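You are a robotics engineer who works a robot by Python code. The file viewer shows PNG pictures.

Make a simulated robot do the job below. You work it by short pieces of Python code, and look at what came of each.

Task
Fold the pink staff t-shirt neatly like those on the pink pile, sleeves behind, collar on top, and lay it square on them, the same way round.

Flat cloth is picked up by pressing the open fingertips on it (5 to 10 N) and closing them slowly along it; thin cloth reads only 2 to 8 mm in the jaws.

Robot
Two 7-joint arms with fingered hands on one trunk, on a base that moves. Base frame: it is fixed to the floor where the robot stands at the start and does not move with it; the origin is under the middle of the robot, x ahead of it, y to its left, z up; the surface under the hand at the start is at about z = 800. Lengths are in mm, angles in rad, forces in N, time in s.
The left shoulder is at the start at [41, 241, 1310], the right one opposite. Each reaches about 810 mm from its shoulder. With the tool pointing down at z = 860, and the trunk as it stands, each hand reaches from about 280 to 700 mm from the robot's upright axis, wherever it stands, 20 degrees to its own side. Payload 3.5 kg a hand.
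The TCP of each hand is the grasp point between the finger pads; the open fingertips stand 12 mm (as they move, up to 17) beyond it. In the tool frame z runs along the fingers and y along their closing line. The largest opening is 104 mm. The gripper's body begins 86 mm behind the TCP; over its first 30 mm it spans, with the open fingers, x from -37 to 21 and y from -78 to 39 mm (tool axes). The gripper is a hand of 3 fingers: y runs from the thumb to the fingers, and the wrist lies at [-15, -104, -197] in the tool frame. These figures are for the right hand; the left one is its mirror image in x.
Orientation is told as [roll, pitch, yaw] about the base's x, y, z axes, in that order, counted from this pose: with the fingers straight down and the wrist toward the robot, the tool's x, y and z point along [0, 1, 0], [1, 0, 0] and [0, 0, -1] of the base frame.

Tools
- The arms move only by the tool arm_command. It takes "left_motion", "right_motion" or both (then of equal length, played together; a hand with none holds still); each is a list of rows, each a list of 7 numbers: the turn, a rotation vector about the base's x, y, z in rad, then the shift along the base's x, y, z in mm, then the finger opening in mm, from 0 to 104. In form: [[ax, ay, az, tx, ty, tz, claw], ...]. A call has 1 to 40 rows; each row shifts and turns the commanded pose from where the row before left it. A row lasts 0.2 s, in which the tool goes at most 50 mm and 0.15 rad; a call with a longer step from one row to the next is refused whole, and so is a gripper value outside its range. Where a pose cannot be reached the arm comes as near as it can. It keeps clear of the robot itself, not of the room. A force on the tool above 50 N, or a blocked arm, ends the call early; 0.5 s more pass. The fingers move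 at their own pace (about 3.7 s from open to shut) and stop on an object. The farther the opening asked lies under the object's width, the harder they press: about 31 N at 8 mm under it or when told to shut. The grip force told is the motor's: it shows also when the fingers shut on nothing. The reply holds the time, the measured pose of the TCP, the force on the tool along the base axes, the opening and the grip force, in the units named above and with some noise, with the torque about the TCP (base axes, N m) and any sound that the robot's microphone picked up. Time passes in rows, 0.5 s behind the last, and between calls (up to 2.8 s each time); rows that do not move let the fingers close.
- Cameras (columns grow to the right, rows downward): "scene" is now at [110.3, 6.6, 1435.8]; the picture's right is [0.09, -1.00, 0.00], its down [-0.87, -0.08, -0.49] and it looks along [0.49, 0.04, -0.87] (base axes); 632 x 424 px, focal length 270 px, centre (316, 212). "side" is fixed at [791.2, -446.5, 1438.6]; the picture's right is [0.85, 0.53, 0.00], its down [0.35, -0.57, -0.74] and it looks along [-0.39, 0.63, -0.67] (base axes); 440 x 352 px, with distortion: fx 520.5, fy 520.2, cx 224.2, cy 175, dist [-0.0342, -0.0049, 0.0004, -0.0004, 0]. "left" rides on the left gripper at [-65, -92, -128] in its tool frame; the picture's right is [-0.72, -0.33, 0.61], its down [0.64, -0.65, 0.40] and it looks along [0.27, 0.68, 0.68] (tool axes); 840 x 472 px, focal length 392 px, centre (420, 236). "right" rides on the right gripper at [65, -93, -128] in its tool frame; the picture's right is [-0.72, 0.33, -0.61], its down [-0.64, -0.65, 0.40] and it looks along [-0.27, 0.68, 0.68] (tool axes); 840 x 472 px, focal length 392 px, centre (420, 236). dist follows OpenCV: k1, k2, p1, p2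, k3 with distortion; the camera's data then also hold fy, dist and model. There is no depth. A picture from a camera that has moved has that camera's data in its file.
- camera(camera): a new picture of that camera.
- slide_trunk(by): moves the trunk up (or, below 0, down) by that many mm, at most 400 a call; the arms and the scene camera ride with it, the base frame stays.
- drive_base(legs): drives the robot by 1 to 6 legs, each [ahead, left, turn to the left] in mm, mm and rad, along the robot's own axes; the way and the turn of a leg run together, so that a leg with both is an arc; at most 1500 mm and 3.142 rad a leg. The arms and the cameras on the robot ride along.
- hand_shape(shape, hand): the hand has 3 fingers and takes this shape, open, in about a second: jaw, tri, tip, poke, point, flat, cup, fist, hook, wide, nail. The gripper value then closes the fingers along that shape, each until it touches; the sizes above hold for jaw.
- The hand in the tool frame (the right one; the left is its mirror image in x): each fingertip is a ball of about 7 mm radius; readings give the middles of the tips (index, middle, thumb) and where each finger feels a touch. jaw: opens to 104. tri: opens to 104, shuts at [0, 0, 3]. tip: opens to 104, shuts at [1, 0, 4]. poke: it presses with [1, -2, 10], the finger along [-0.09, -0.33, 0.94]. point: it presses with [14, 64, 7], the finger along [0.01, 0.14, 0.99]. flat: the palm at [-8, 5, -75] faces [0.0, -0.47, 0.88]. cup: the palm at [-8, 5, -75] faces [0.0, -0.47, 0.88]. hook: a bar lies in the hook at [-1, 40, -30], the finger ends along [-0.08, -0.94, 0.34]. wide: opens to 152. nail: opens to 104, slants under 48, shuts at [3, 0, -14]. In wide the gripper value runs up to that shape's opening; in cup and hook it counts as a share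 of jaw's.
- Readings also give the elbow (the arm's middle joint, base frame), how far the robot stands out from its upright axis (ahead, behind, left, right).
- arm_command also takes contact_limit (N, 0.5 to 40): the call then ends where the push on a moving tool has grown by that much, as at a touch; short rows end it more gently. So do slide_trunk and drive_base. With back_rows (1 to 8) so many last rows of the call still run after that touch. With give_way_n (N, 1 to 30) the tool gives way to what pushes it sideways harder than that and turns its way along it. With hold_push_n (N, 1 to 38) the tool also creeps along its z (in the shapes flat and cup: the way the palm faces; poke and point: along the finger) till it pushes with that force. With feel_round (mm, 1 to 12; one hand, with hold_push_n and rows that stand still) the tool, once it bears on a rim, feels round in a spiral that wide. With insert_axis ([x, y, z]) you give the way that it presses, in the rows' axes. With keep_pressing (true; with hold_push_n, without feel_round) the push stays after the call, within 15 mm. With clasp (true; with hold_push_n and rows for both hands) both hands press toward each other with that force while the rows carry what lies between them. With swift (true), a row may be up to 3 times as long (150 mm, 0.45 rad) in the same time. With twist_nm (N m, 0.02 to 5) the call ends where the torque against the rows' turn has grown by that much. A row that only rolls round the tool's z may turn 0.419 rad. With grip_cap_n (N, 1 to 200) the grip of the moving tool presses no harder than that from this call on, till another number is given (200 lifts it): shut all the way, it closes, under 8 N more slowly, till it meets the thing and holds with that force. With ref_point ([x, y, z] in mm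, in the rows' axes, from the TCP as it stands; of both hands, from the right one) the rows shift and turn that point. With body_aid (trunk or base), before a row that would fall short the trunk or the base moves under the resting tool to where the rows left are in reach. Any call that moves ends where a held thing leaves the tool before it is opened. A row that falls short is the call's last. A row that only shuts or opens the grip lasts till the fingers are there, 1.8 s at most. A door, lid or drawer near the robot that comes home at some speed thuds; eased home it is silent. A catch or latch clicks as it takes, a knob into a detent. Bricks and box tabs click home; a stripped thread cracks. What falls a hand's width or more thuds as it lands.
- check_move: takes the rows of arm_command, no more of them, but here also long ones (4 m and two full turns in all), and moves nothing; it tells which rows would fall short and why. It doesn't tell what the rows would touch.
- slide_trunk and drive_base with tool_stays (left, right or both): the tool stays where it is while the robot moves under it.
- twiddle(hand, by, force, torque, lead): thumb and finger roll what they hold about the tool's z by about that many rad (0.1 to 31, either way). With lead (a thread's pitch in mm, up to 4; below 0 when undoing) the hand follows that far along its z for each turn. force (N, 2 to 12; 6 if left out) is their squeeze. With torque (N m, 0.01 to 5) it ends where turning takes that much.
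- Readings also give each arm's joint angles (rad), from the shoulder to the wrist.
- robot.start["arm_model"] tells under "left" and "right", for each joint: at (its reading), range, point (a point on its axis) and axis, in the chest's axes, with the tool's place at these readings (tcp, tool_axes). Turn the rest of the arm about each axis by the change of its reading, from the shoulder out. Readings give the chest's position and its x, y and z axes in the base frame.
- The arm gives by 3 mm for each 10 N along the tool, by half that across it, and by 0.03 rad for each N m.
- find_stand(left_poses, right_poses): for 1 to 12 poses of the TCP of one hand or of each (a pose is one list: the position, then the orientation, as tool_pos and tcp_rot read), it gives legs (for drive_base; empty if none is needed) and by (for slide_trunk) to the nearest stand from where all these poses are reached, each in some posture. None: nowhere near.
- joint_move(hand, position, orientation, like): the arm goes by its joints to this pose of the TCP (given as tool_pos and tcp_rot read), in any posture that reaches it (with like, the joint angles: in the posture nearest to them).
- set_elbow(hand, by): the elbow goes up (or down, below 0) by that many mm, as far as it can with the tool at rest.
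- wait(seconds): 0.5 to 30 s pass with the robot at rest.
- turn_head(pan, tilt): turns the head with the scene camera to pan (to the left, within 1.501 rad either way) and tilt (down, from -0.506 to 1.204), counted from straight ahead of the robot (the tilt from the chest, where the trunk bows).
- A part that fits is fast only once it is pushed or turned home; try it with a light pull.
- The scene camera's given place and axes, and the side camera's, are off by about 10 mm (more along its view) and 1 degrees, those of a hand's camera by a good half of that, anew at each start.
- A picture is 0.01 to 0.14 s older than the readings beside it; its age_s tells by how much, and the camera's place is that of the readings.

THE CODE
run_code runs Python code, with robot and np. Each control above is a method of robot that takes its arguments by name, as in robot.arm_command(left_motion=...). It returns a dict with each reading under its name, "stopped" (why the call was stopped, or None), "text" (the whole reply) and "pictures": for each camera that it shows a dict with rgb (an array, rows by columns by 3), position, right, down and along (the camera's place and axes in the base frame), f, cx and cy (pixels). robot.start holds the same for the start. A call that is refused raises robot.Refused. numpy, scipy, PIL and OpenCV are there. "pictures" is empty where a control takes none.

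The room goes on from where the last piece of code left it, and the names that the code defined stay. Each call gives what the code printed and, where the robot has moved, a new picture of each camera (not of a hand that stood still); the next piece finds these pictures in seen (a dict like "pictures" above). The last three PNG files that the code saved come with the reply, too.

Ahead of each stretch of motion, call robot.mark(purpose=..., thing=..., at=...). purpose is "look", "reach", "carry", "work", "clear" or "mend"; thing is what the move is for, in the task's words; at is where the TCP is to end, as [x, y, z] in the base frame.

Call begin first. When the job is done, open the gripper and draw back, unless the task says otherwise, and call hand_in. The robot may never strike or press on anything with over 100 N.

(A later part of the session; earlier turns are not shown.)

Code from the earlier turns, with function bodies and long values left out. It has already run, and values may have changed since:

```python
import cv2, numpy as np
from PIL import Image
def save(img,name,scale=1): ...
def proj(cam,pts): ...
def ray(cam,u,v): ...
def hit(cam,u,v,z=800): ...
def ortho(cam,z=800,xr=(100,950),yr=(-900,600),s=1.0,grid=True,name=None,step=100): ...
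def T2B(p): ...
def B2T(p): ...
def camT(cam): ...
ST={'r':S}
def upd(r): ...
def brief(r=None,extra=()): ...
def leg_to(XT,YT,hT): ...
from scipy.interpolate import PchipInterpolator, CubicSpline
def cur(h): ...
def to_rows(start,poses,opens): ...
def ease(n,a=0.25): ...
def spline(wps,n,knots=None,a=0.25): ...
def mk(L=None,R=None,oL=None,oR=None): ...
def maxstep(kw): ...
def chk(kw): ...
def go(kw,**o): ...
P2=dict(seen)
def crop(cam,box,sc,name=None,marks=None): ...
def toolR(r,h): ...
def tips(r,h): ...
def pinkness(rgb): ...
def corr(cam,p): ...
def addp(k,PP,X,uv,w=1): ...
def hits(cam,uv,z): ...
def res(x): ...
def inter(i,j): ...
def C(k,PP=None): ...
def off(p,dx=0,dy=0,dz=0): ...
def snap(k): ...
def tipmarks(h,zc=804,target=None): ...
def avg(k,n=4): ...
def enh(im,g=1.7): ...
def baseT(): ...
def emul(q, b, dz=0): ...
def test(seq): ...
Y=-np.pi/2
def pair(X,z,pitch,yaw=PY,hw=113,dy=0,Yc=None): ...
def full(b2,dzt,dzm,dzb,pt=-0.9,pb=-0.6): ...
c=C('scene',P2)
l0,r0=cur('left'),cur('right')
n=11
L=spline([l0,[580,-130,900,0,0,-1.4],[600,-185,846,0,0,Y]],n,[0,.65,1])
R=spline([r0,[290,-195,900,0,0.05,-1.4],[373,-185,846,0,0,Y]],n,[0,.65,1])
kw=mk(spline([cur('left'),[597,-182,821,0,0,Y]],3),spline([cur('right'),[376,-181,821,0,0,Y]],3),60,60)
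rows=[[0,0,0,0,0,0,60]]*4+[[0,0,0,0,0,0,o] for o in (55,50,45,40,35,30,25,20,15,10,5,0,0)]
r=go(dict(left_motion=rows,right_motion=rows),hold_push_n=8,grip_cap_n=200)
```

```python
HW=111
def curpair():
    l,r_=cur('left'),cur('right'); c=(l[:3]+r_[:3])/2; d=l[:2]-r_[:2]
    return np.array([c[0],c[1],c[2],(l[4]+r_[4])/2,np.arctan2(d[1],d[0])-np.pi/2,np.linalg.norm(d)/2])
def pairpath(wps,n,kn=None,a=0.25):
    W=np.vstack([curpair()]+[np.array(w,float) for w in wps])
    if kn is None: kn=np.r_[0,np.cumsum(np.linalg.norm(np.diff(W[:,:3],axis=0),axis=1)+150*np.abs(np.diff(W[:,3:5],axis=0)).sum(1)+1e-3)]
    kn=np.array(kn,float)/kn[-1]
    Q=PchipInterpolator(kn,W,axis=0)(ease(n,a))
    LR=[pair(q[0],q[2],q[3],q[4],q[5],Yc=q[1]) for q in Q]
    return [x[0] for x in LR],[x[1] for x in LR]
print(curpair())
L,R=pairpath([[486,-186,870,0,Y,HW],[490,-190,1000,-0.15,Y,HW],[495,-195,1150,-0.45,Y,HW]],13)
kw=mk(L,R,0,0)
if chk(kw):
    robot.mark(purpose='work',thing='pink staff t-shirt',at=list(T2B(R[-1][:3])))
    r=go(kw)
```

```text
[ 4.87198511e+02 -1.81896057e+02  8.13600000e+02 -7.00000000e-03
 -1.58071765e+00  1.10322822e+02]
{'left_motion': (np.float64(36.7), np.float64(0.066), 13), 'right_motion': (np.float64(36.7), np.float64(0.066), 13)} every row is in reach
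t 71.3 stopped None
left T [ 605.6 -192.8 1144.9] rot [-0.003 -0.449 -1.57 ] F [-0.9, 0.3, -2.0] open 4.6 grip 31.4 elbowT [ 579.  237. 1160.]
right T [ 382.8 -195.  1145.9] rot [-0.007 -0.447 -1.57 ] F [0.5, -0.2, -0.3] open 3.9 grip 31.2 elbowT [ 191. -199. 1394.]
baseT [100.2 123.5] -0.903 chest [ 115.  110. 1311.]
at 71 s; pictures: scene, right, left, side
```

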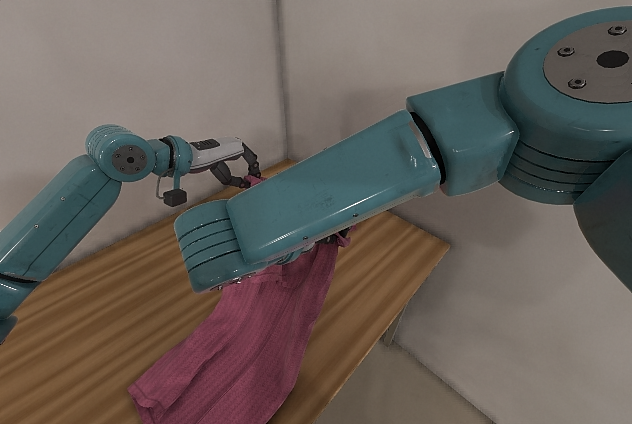

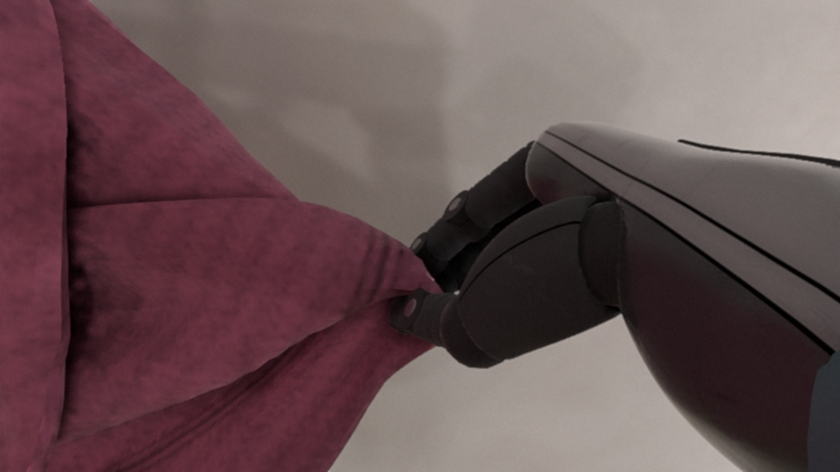

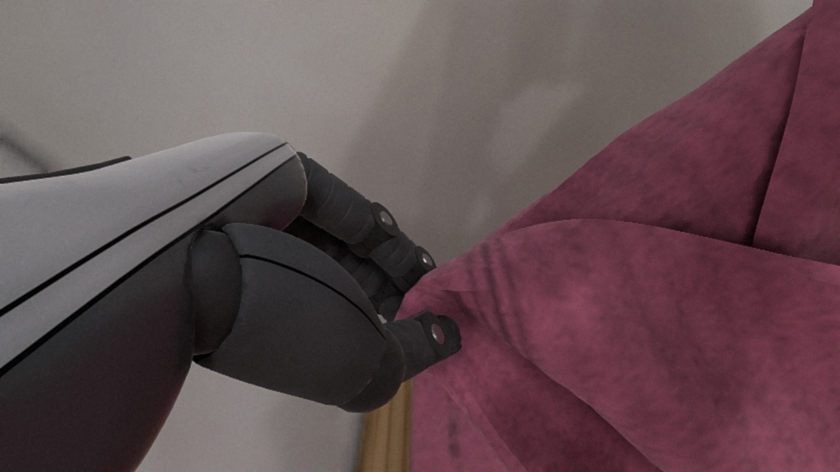

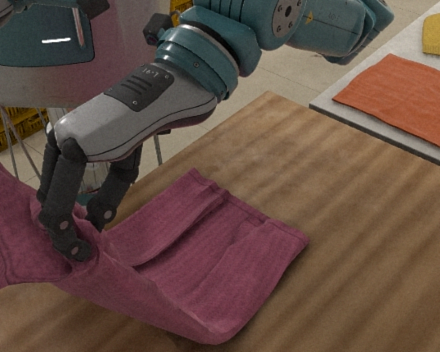

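```python
P12=dict(seen)
Image.fromarray(enh(crop(avg('side'),(0,130,330,352),4))).save('a.png')
Image.fromarray(enh(crop(avg('scene'),(100,120,400,424),3.5))).save('b.png')
print(ST['r']['right_joint angles'],ST['r']['left_joint angles'],ST['r']['stands out'])
b1=baseT(); b3=(-130,-40,0)
for dz in (0,100,200):
  for pt in (-0.6,-0.9):
    seq=[(*pair(495,1300,-0.6,Y+0.15,Yc=-200),b1,dz/2),(*pair(480,1480,pt,Y+0.5,Yc=-200),b1,dz),
         (*pair(220,1480,pt,0,Yc=-60),b3,dz),(*pair(230,1385,pt,0,Yc=-60),b3,dz),(*pair(350,1280,pt,0,Yc=-60),b3,dz),(*pair(480,1150,pt,0,Yc=-60),b3,dz/2),(*pair(400,980,pt,0,Yc=-60),b3,dz/2),(*pair(270,840,pt,0,Yc=-60),b3,dz/2),(*pair(170,830,pt,0,Yc=-60),b3,dz/2)]
    print(dz,pt,test(seq)[:600])
```

```text
[1.967, -0.283, -1.925, 1.663, 1.243, -2.012, 2.482] [0.784, 0.784, -0.485, 1.833, 1.143, -0.962, -0.068] [600.0, 240.0, 520.0, 310.0]
0 -0.6 every row is in reach
0 -0.9 left hand would fall short: row 3, 4, 5 (row 3: the arm would meet the robot's body; short by 17.0 mm and 0.017 rad; another posture of the arm reaches the last pose; with body_aid the robot looks for a place from which the rows are in reach) | right hand would fall short: row 4, 5, 6, 7, 8, 9 (row 4: joint 4 at its end (1 is at the shoulder); short by 80.0 mm and 0.0 rad; another posture of the arm reaches the last pose; with body_aid the robot looks for a place from which the rows are in reach)
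100 -0.6 left hand would fall short: row 4, 5 (row 4: joint 4 at its end (1 is at the shoulder); short by 72.0 mm and 0.0 rad; another posture of the arm reaches the last pose; with body_aid the robot looks for a place from which the rows are in reach) | right hand would fall short: row 3, 4, 5, 6 (row 3: joint 4 at its end (1 is at the shoulder); short by 11.0 mm and 0.017 rad; another posture of the arm reaches the last pose; with body_aid the robot looks for a place from which the rows are in reach)
100 -0.9 left hand would fall short: row 3, 4, 5, 6 (row 3: joint 4 at its end (1 is at the shoulder); short by 136.0 mm and 0.122 rad; another posture of the arm reaches the last pose; with body_aid the robot looks for a place from which the rows are in reach) | right hand would fall short: row 3, 4, 5, 6 (row 3: joint 4 at its end (1 is at the shoulder); short by 70.0 mm and 0.07 rad; another posture of the arm reaches the last pose; with body_aid the robot looks for a place from which the rows are in reach)
200 -0.6 left hand would fall short: row 3, 4, 5 (row 3: joint 4 at its end (1 is at the shoulder); short by 128.0 mm and 0.105 rad; another posture of the arm reaches the last pose; with body_aid the robot looks for a place from which the rows are in reach) | right hand would fall short: row 3, 4, 5 (row 3: joint 4 at its end (1 is at the shoulder); short by 71.0 mm and 0.07 rad; another posture of the arm reaches the last pose; with body_aid the robot looks for a place from which the rows are in reach)
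200 -0.9 left hand would fall short: row 3, 4, 5, 9 (row 3: joint 4 at its end (1 is at the shoulder); short by 173.0 mm and 0.14 rad; the last pose is in reach with the trunk moved by -100.0 mm; with body_aid the robot looks for a place from which the rows are in reach) | right hand would fall short: row 3, 4, 5 (row 3: joint 4, 6 at its end (1 is at the shoulder); short by 94.0 mm and 0.105 rad; another posture of the arm reaches the last pose; with body_aid the robot looks for a place from which the rows are in reach)
at 72 s; pictures: scene, side, a.png, b.png
```

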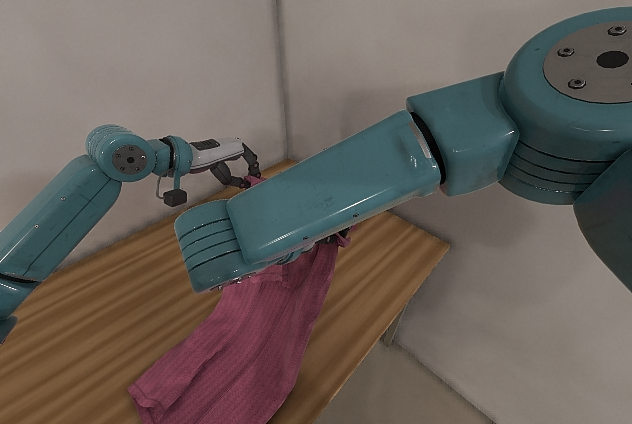

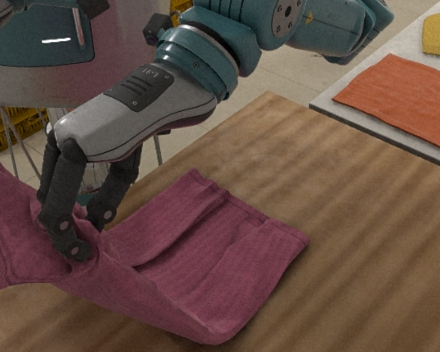

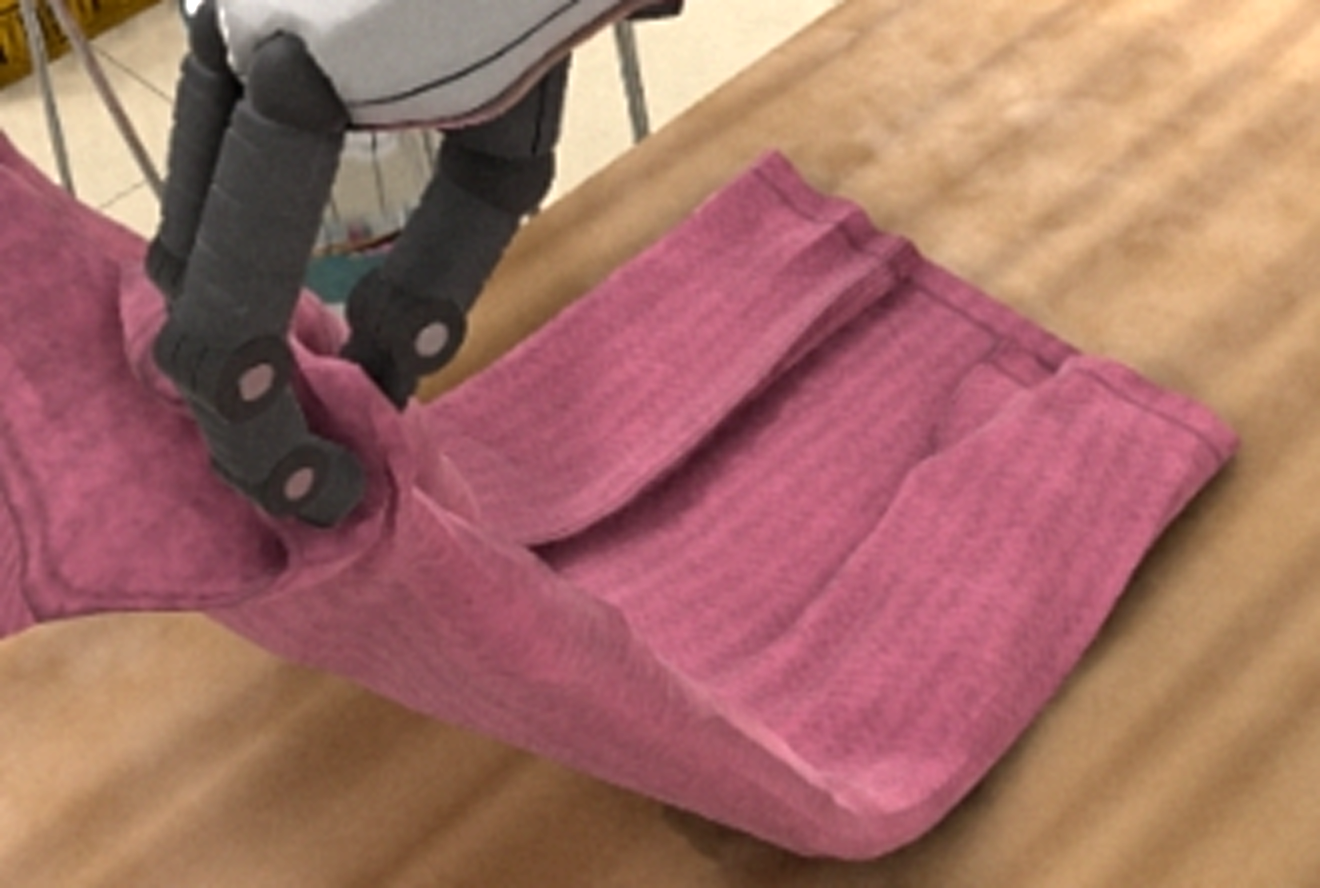

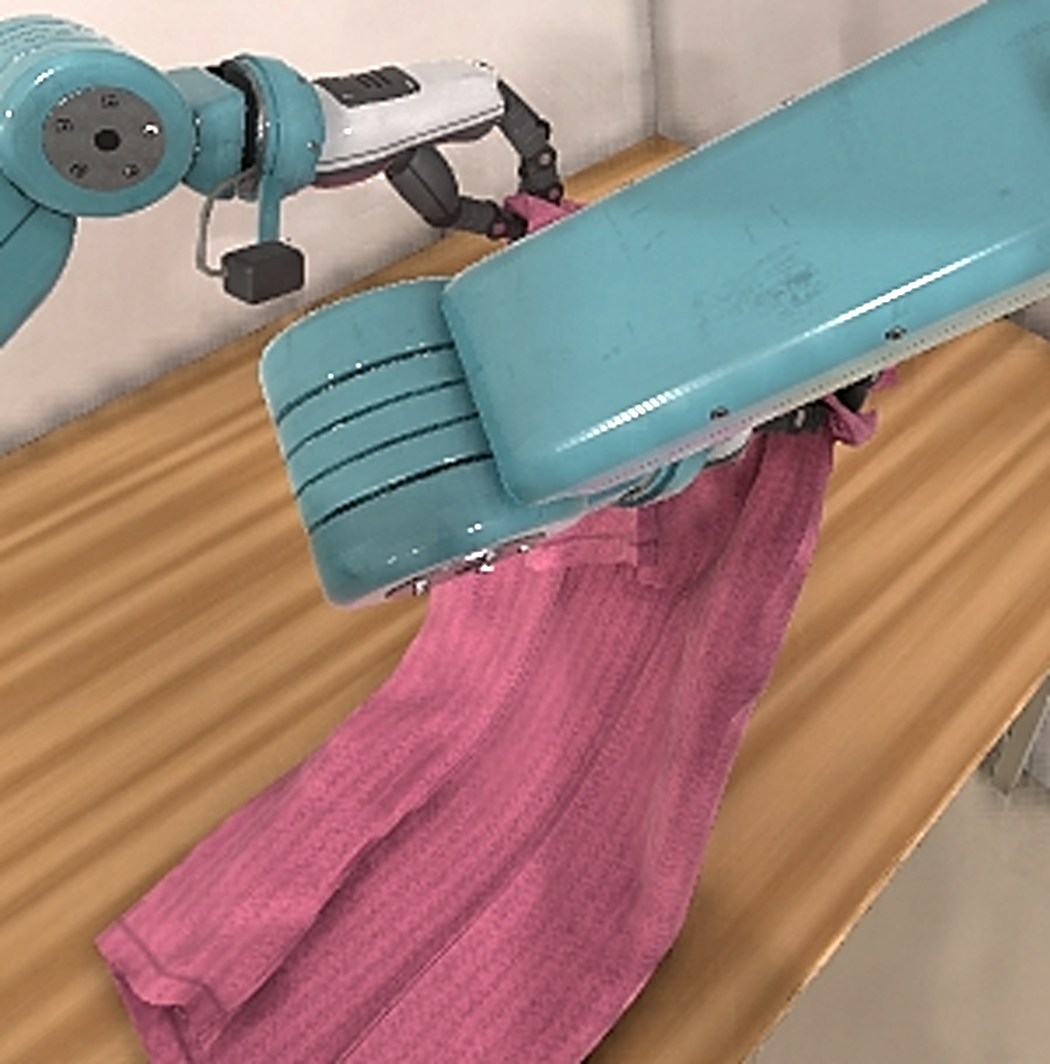

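```python
b1=baseT(); hd=b1[2]
cx,cy=b1[0]+410*np.cos(hd),b1[1]+410*np.sin(hd)
L,R=pairpath([[480,-205,1280,-0.55,Y+0.05,HW],[440,-205,1400,-0.6,Y+0.25,HW],[cx,cy,1445,-0.6,hd,HW]],16,[0,.3,.62,1])
kw=mk(L,R,0,0)
b3=(-190,-60,0); pt=-0.6
seq=[(l,r_,b1,0) for l,r_ in zip(L,R)]+[(*pair(X,z,pt,0,Yc=-60),b3,0) for X,z in ((225,1400),(240,1345),(300,1290),(380,1215),(470,1120),(450,1020),(360,910),(285,840),(170,830))]
print(test(seq))
if chk(kw):
    robot.mark(purpose='work',thing='pink staff t-shirt',at=list(T2B([220,-171,1445])))
    r=go(kw); print(r['right_joint angles'],r['left_joint angles'],r['stands out'])
```

```text
every row is in reach
{'left_motion': (np.float64(37.4), np.float64(0.089), 16), 'right_motion': (np.float64(37.2), np.float64(0.089), 16)} every row is in reach
t 75.9 stopped None
left T [ 441.3 -130.3 1444.9] rot [-0.005 -0.595 -0.904] F [0.1, 0.0, -1.4] open 4.4 grip 31.4 elbowT [ 568.  130. 1434.]
right T [ 267.6 -266.6 1444.9] rot [ 0.    -0.599 -0.897] F [-0.3, 1.1, -1.1] open 3.6 grip 30.5 elbowT [ -98. -276. 1513.]
baseT [100.2 123.5] -0.903 chest [ 115.  110. 1311.]
[2.56, 0.674, -1.555, 2.199, 1.265, -1.562, 1.522] [2.042, 0.517, -0.988, 2.187, 1.009, -2.007, 1.33] [440.0, 240.0, 440.0, 470.0]
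at 76 s; pictures: scene, right, left, side
```

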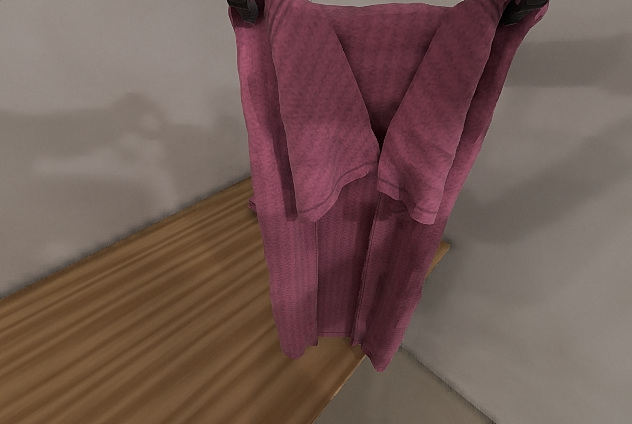

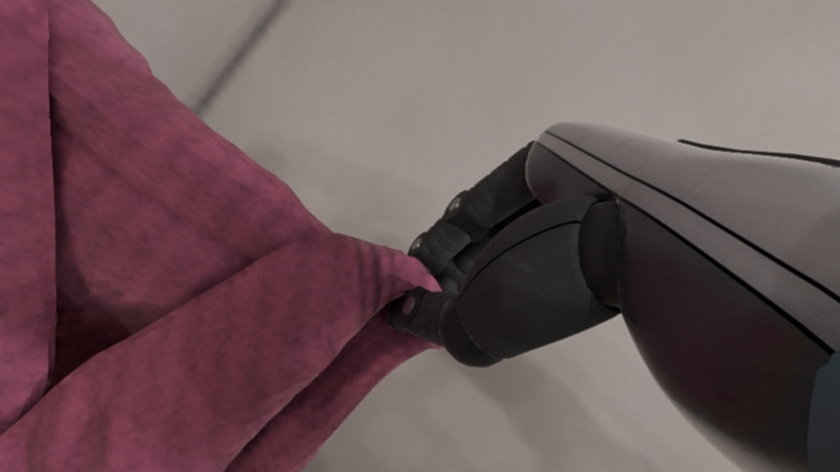

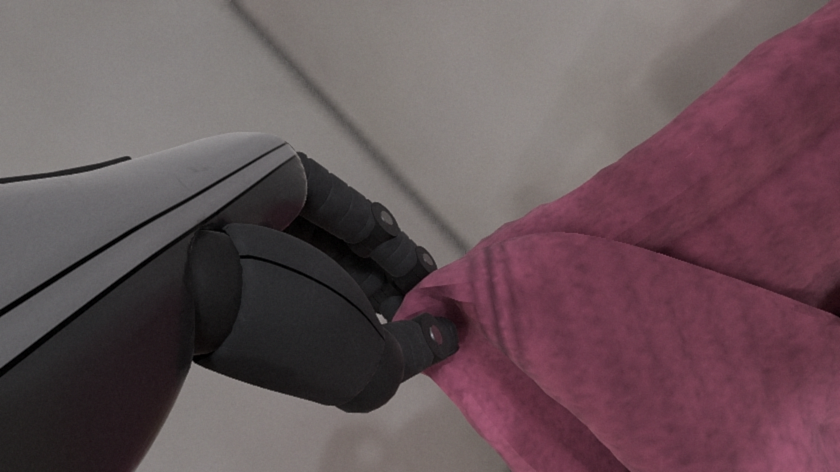

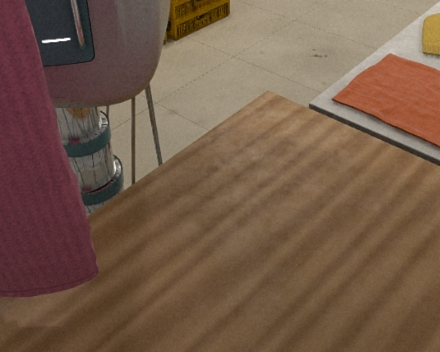

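```python
P13=dict(seen)
r=upd(robot.drive_base(legs=[leg_to(-190,-60,0)])); brief(); print(r['stands out'])
Image.fromarray(enh(crop(snap('scene'),(180,0,560,424),2.5))).save('b.png')
print(curpair())
```

```text
t 81.5 stopped None
left T [ 223.3   45.3 1445.4] rot [-0.003 -0.597 -0.018] F [0.1, -0.7, -1.3] open 3.1 grip 31.2 elbowT [ 103.  309. 1434.]
right T [ 219.6 -176.1 1445. ] rot [ 0.    -0.6   -0.011] F [-0.1, 0.8, -1.4] open 3.1 grip 31.1 elbowT [  -5. -465. 1513.]
baseT [-192.1  -53.2] -0.014 chest [-169.  -56. 1311.]
[440.0, 240.0, 440.0, 470.0]
[ 2.21416640e+02 -6.54149552e+01  1.44520000e+03 -5.98500000e-01
 -1.66291198e-02  1.10747393e+02]
at 82 s; pictures: scene, right, left, side, b.png
```

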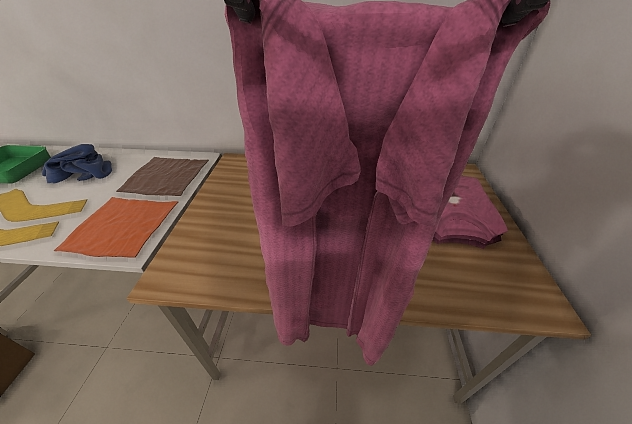

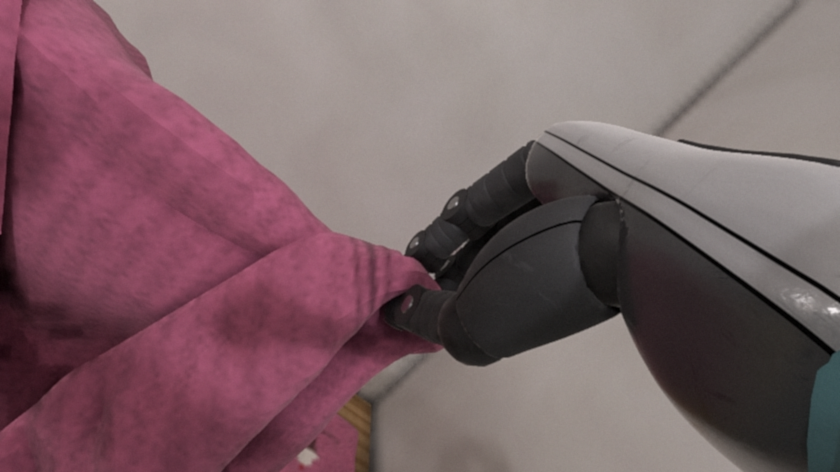

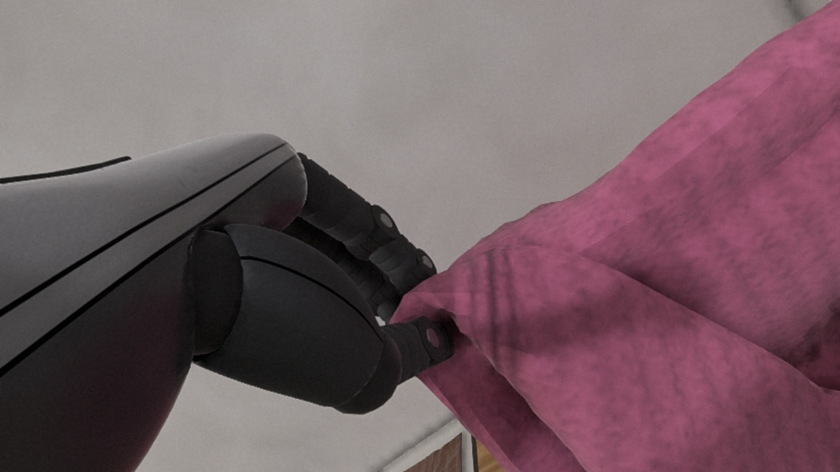

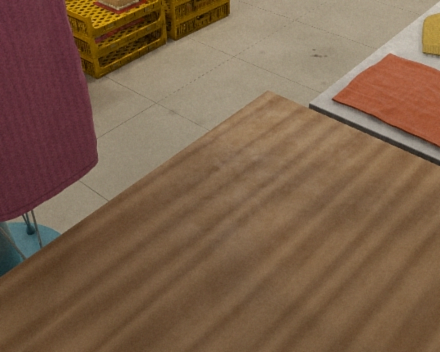

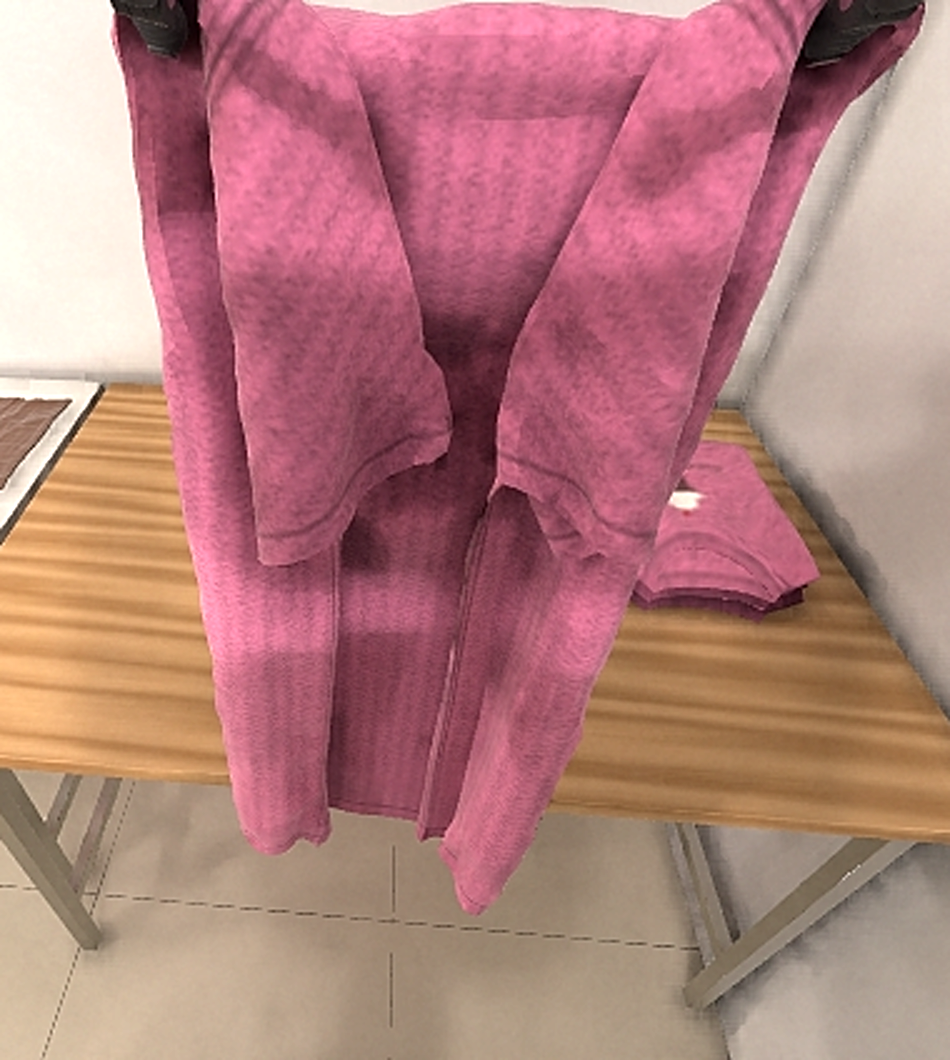

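```python
brief()
cs=avg('scene',3); cd=avg('side',3)
def tri(obs):
    A=np.zeros((3,3));b=np.zeros(3)
    for c,uv in obs:
        d=ray(c,*uv); d=d/np.linalg.norm(d); M=np.eye(3)-np.outer(d,d); A+=M; b+=M@c['position']
    return np.linalg.solve(A,b)
for z in (820,835,850):
    print(z,[np.round(hit(cs,*uv,z=z)[:2]) for uv in ((290,345),(330,326),(370,365))],[np.round(hit(cd,*uv,z=z)[:2]) for uv in ((97,165),(60,193),(5,221))])
Image.fromarray(enh(crop(cs,(230,200,450,400),4))).save('b.png')
Image.fromarray(enh(crop(cd,(0,60,200,280),4))).save('a.png')
```

```text
t 81.5 stopped None
left T [ 223.3   45.3 1445.4] rot [-0.003 -0.597 -0.018] F [0.1, -0.7, -1.3] open 3.1 grip 31.2 elbowT [ 103.  309. 1434.]
right T [ 219.6 -176.1 1445. ] rot [ 0.    -0.6   -0.011] F [-0.1, 0.8, -1.4] open 3.1 grip 31.1 elbowT [  -5. -465. 1513.]
baseT [-192.1  -53.2] -0.014 chest [-169.  -56. 1311.]
820 [array([193.,  45.]), array([245., -46.]), array([ 164., -137.])] [array([216.,  79.]), array([225., -10.]), array([ 210., -108.])]
835 [array([187.,  43.]), array([238., -46.]), array([ 159., -135.])] [array([231.,  69.]), array([240., -17.]), array([ 225., -113.])]
850 [array([181.,  41.]), array([231., -46.]), array([ 154., -132.])] [array([247.,  59.]), array([255., -25.]), array([ 241., -119.])]
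at 84 s; pictures: b.png, a.png
```

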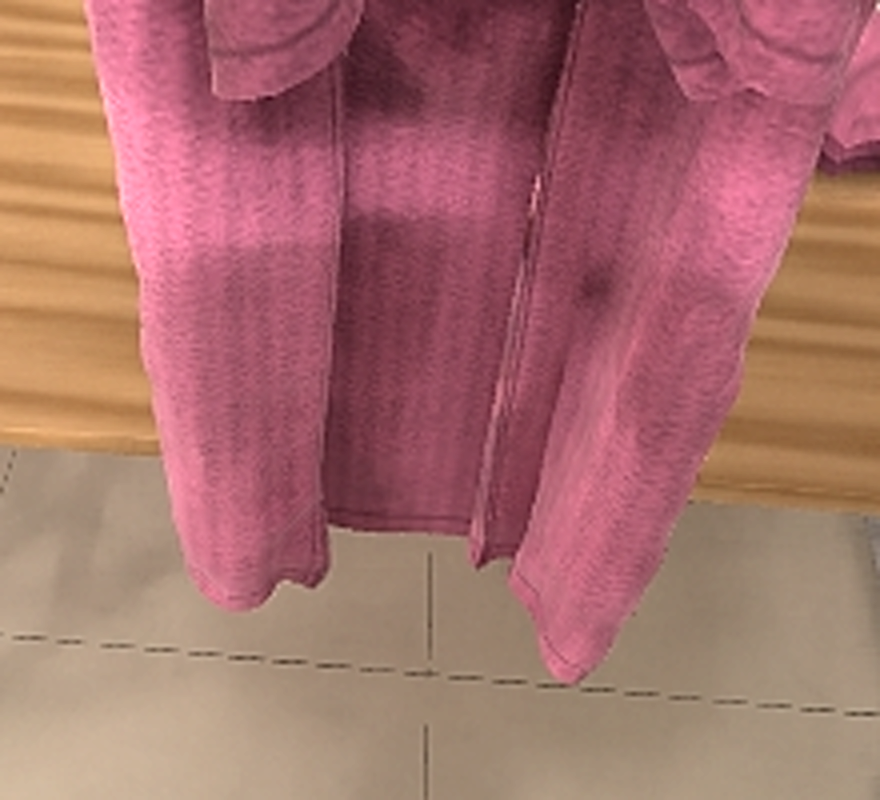

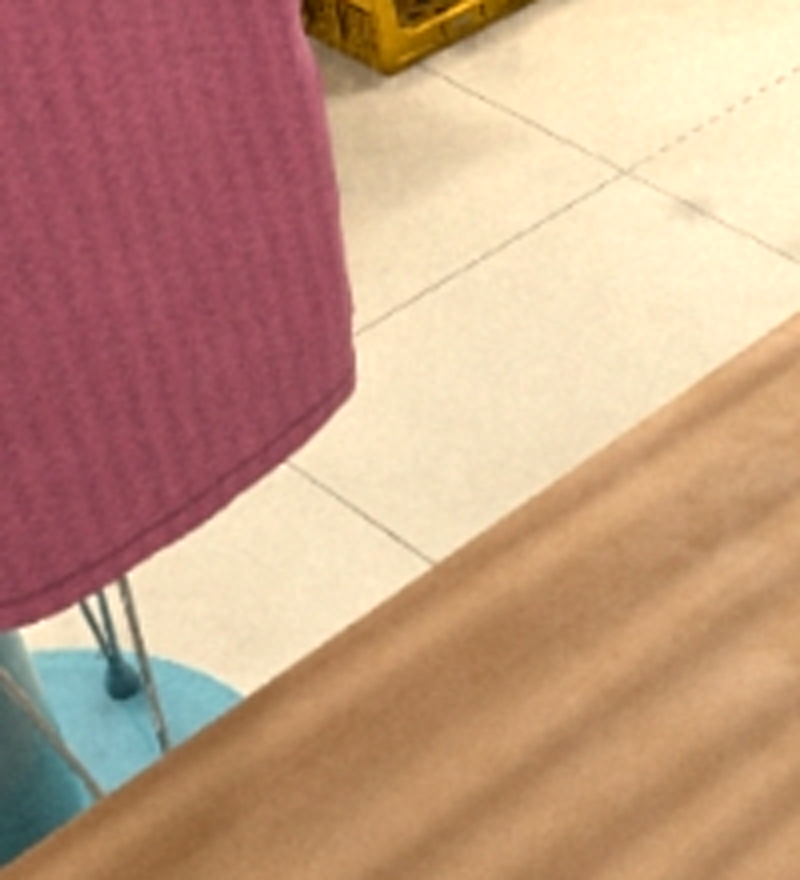

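```python
YC=-62
L,R=pairpath([[232,YC,1360,-0.58,0,HW],[262,YC,1290,-0.55,0,HW],[350,YC,1265,-0.55,0,HW],[475,YC,1255,-0.6,0,HW]],16)
kw=mk(L,R,0,0)
if chk(kw):
    robot.mark(purpose='work',thing='pink staff t-shirt',at=list(T2B(R[-1][:3])))
    r=go(kw); print(r['stands out'])
    cs=snap('scene')
    Image.fromarray(enh(crop(cs,(200,60,470,400),3))).save('b.png')
    ortho(cs,z=803,xr=(130,600),yr=(-300,200),s=2,step=50,name='o_scene.png')
```

```text
{'left_motion': (np.float64(35.2), np.float64(0.015), 16), 'right_motion': (np.float64(35.2), np.float64(0.015), 16)} every row is in reach
t 87.7 stopped None
left T [ 475.5   49.4 1254.8] rot [ 0.004 -0.595 -0.002] F [-1.0, -0.5, -1.3] open 3.0 grip 30.8 elbowT [ 131.  302. 1358.]
right T [ 475.5 -172.  1254.9] rot [ 0.002 -0.595 -0.002] F [-0.8, 0.7, -1.5] open 3.1 grip 30.7 elbowT [ 114. -409. 1402.]
baseT [-192.1  -53.3] -0.014 chest [-169.  -56. 1312.]
[700.0, 240.0, 430.0, 420.0]
at 88 s; pictures: scene, right, left, side, b.png, o_scene.png
```

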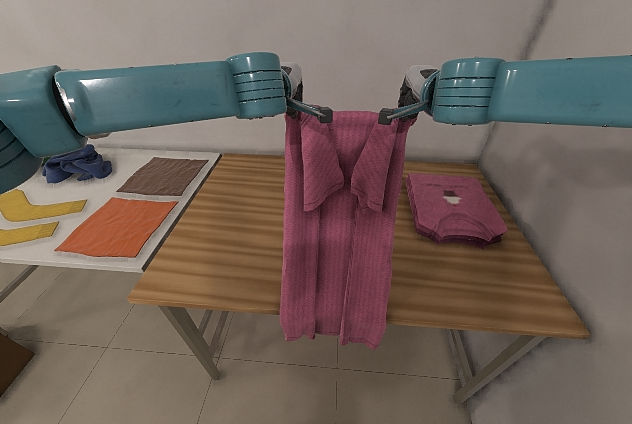

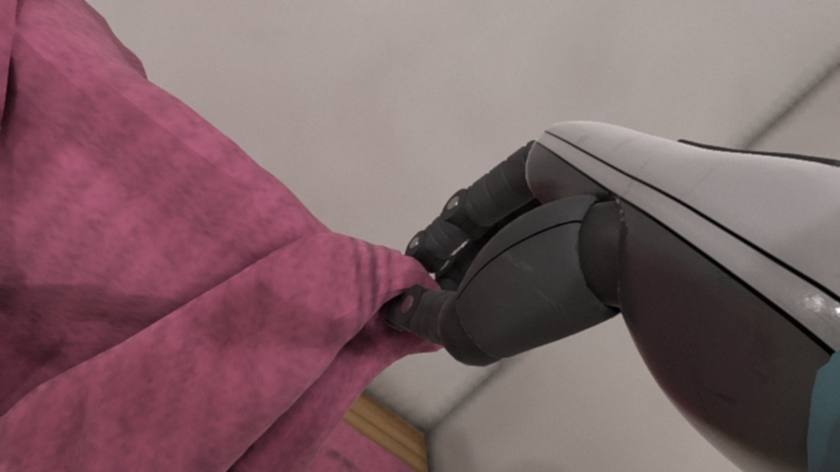

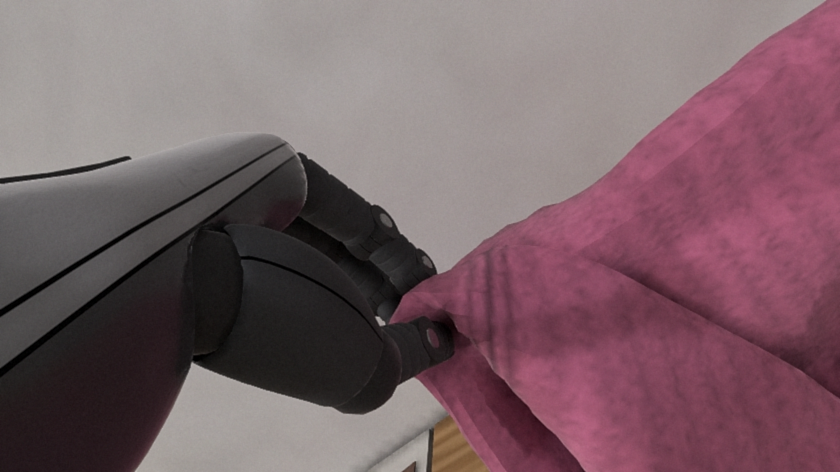

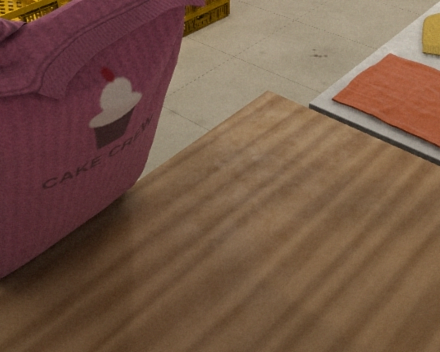

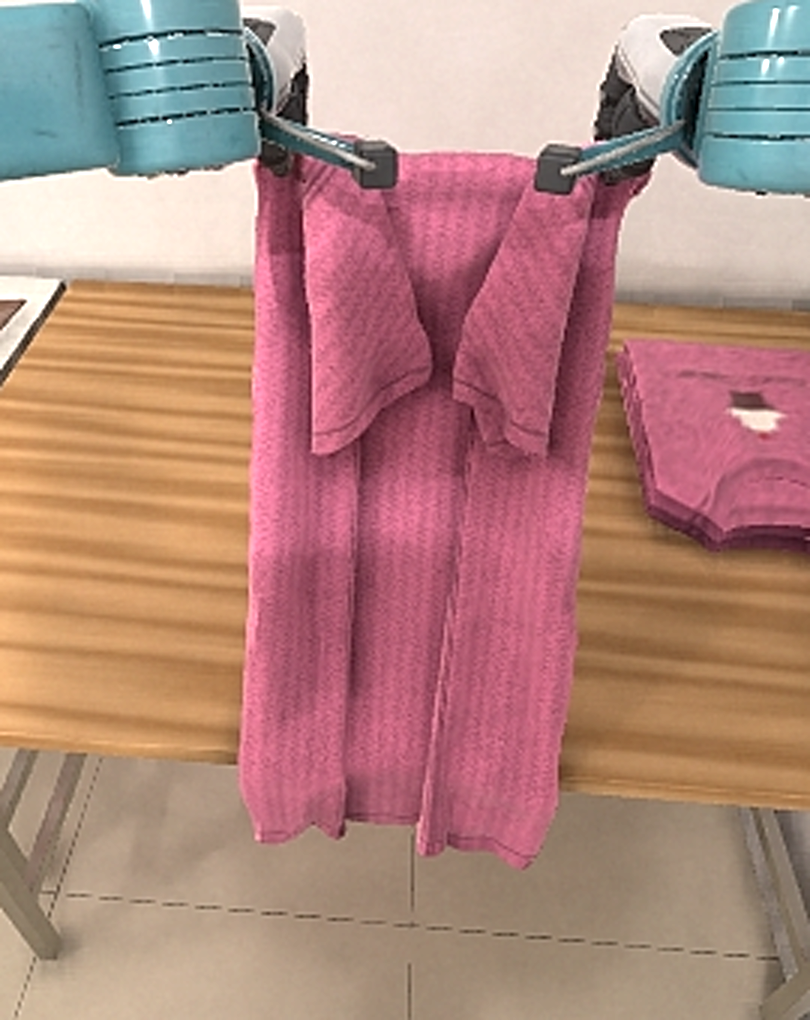

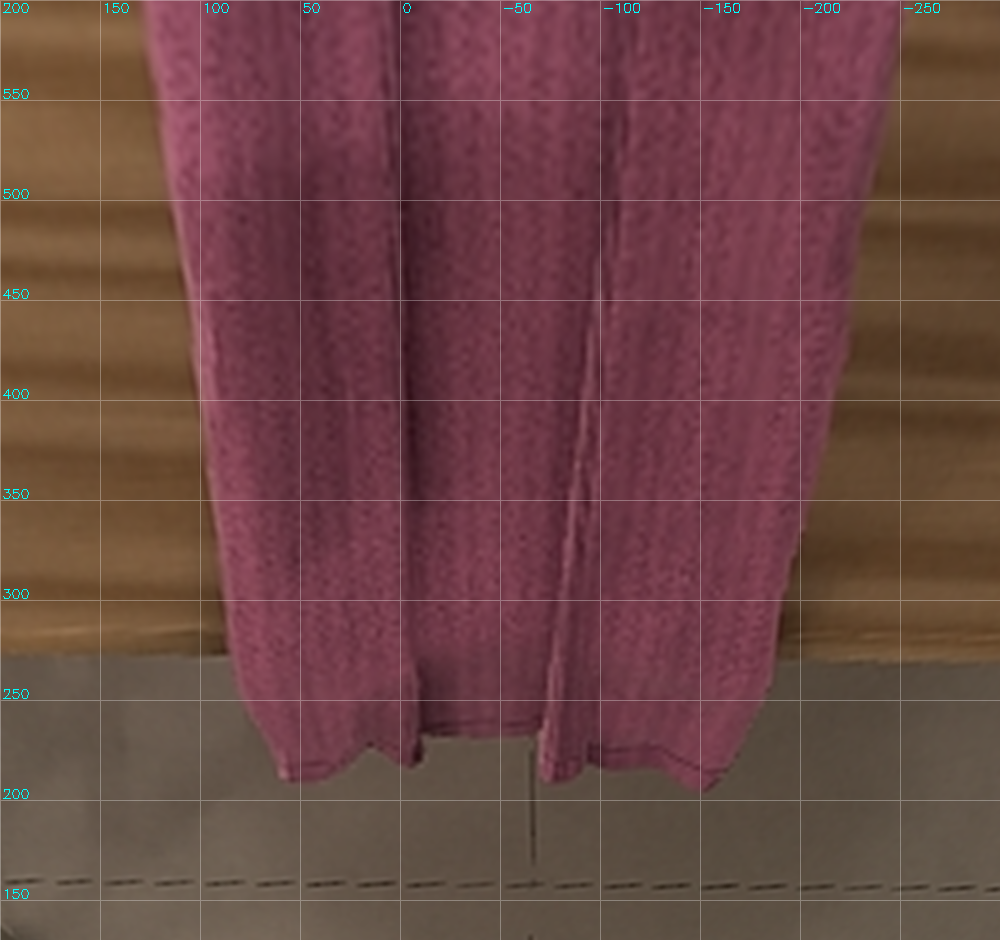

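```python
L,R=pairpath([[502,YC+4,1252,-0.62,0,HW],[515,YC+8,1215,-0.65,0,HW],[515,YC+12,1140,-0.65,0,HW]],8)
kw=mk(L,R,0,0)
if chk(kw):
    r=go(kw); print(r['stands out'])
    cs=snap('scene')
    Image.fromarray(enh(crop(cs,(200,100,470,400),3))).save('b.png')
    ortho(cs,z=803,xr=(130,600),yr=(-300,200),s=2,step=50,name='o_scene.png')
```

```text
{'left_motion': (np.float64(26.0), np.float64(0.021), 8), 'right_motion': (np.float64(26.0), np.float64(0.021), 8)} every row is in reach
t 90.6 stopped None
left T [ 514.5   60.8 1140. ] rot [-0.009 -0.653  0.001] F [0.2, -0.9, -0.3] open 3.0 grip 30.8 elbowT [ 138.  290. 1286.]
right T [ 514.5 -161.1 1140. ] rot [ 0.    -0.653  0.001] F [-0.7, 0.5, -0.6] open 3.1 grip 31.1 elbowT [ 139. -378. 1324.]
baseT [-192.1  -53.4] -0.014 chest [-169.  -56. 1312.]
[730.0, 240.0, 420.0, 390.0]
at 91 s; pictures: scene, right, left, side, b.png, o_scene.png
```

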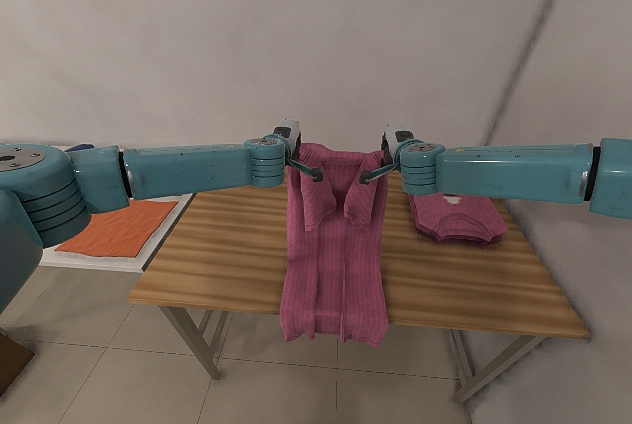

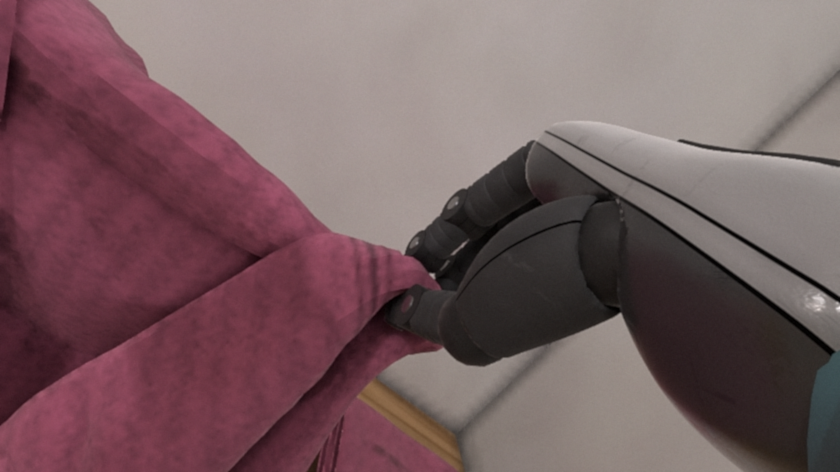

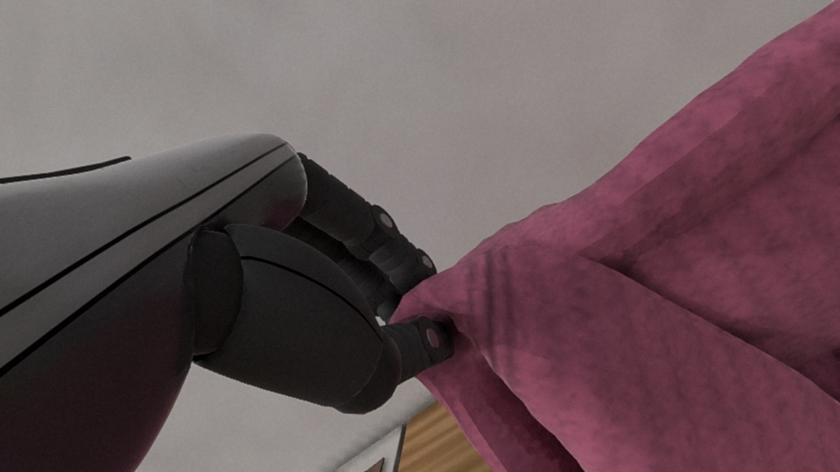

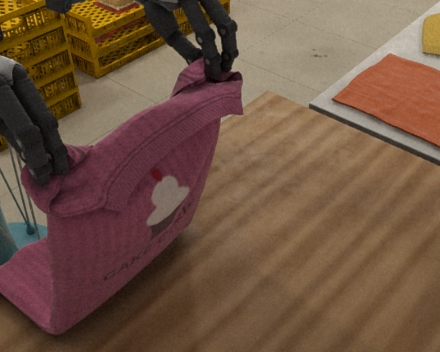

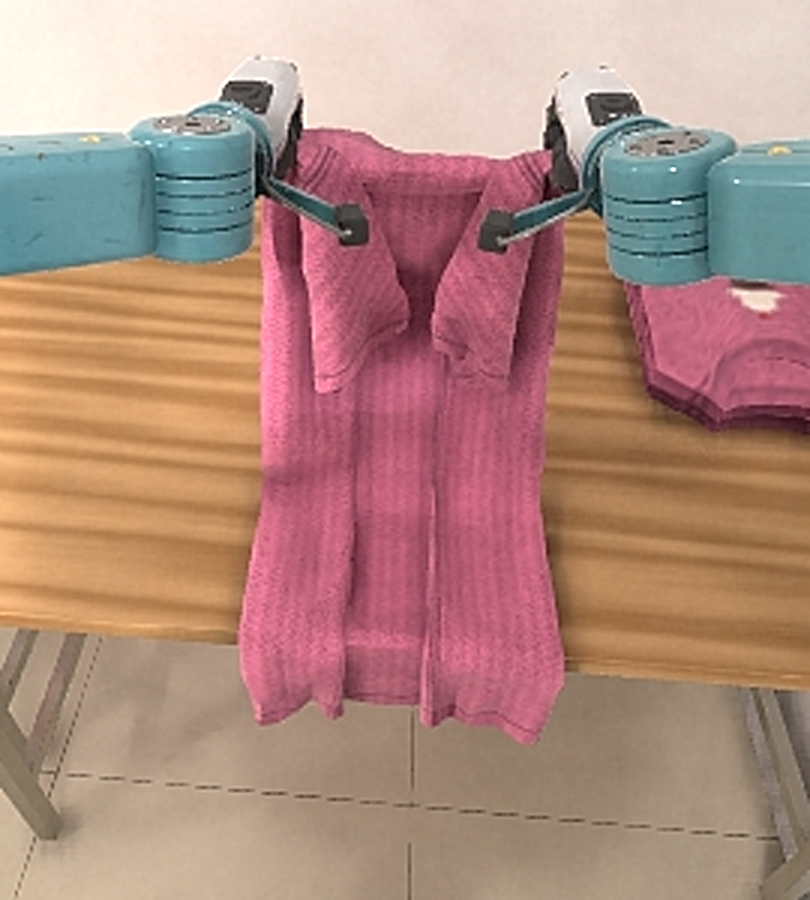

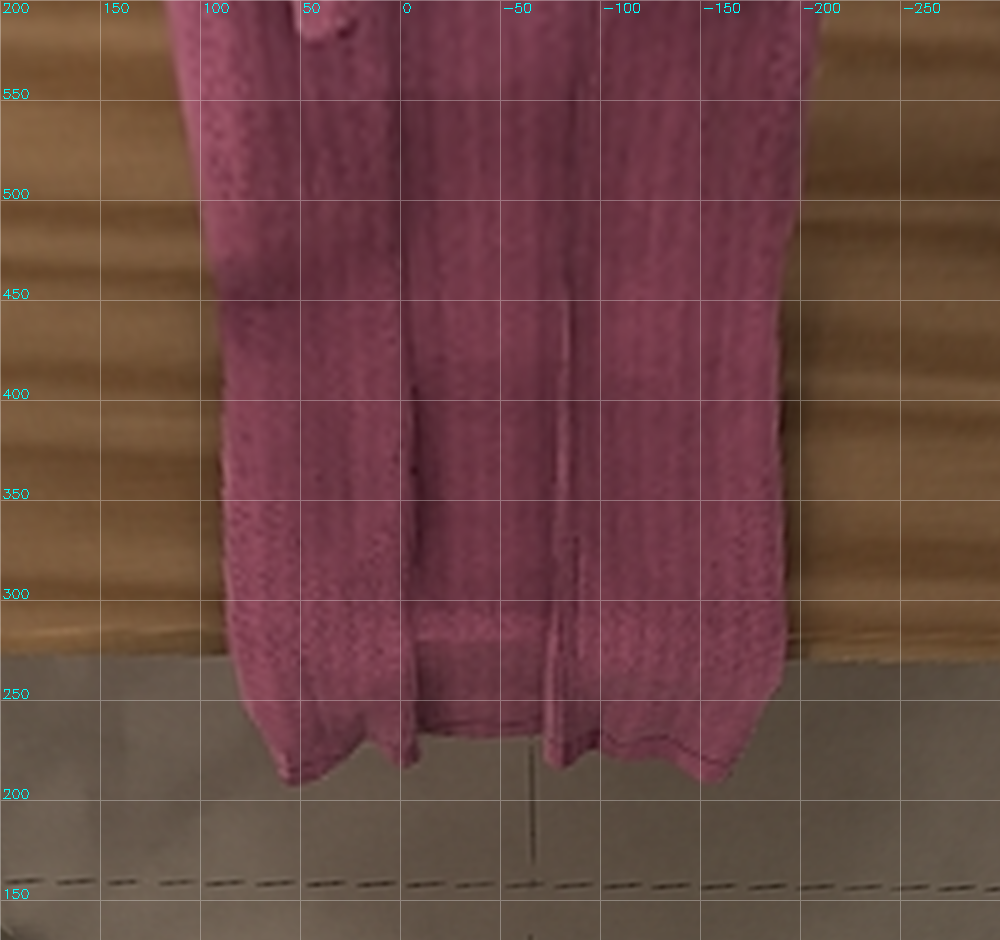

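```python
YC=-49
L,R=pairpath([[528,YC,1220,-0.68,0,HW],[532,YC,1282,-0.72,0,HW]],7)
kw=mk(L,R,0,0)
if chk(kw):
    r=go(kw)
    cs=snap('scene')
    Image.fromarray(enh(crop(cs,(200,100,470,400),3))).save('b.png')
    ortho(cs,z=803,xr=(130,600),yr=(-300,200),s=2,step=50,name='o_scene.png')
```

```text
{'left_motion': (np.float64(27.6), np.float64(0.016), 7), 'right_motion': (np.float64(27.5), np.float64(0.016), 7)} every row is in reach
t 93.5 stopped None
left T [ 532.    62.1 1282.2] rot [ 0.005 -0.721  0.007] F [-0.7, -1.2, -1.8] open 3.0 grip 30.8 elbowT [ 138.  284. 1354.]
right T [ 532.1 -160.  1281.9] rot [ 0.    -0.721  0.002] F [-0.7, 0.4, -1.5] open 3.1 grip 31.1 elbowT [ 129. -374. 1393.]
baseT [-192.1  -53.4] -0.014 chest [-168.  -56. 1311.]
at 94 s; pictures: scene, right, left, side, b.png, o_scene.png
```

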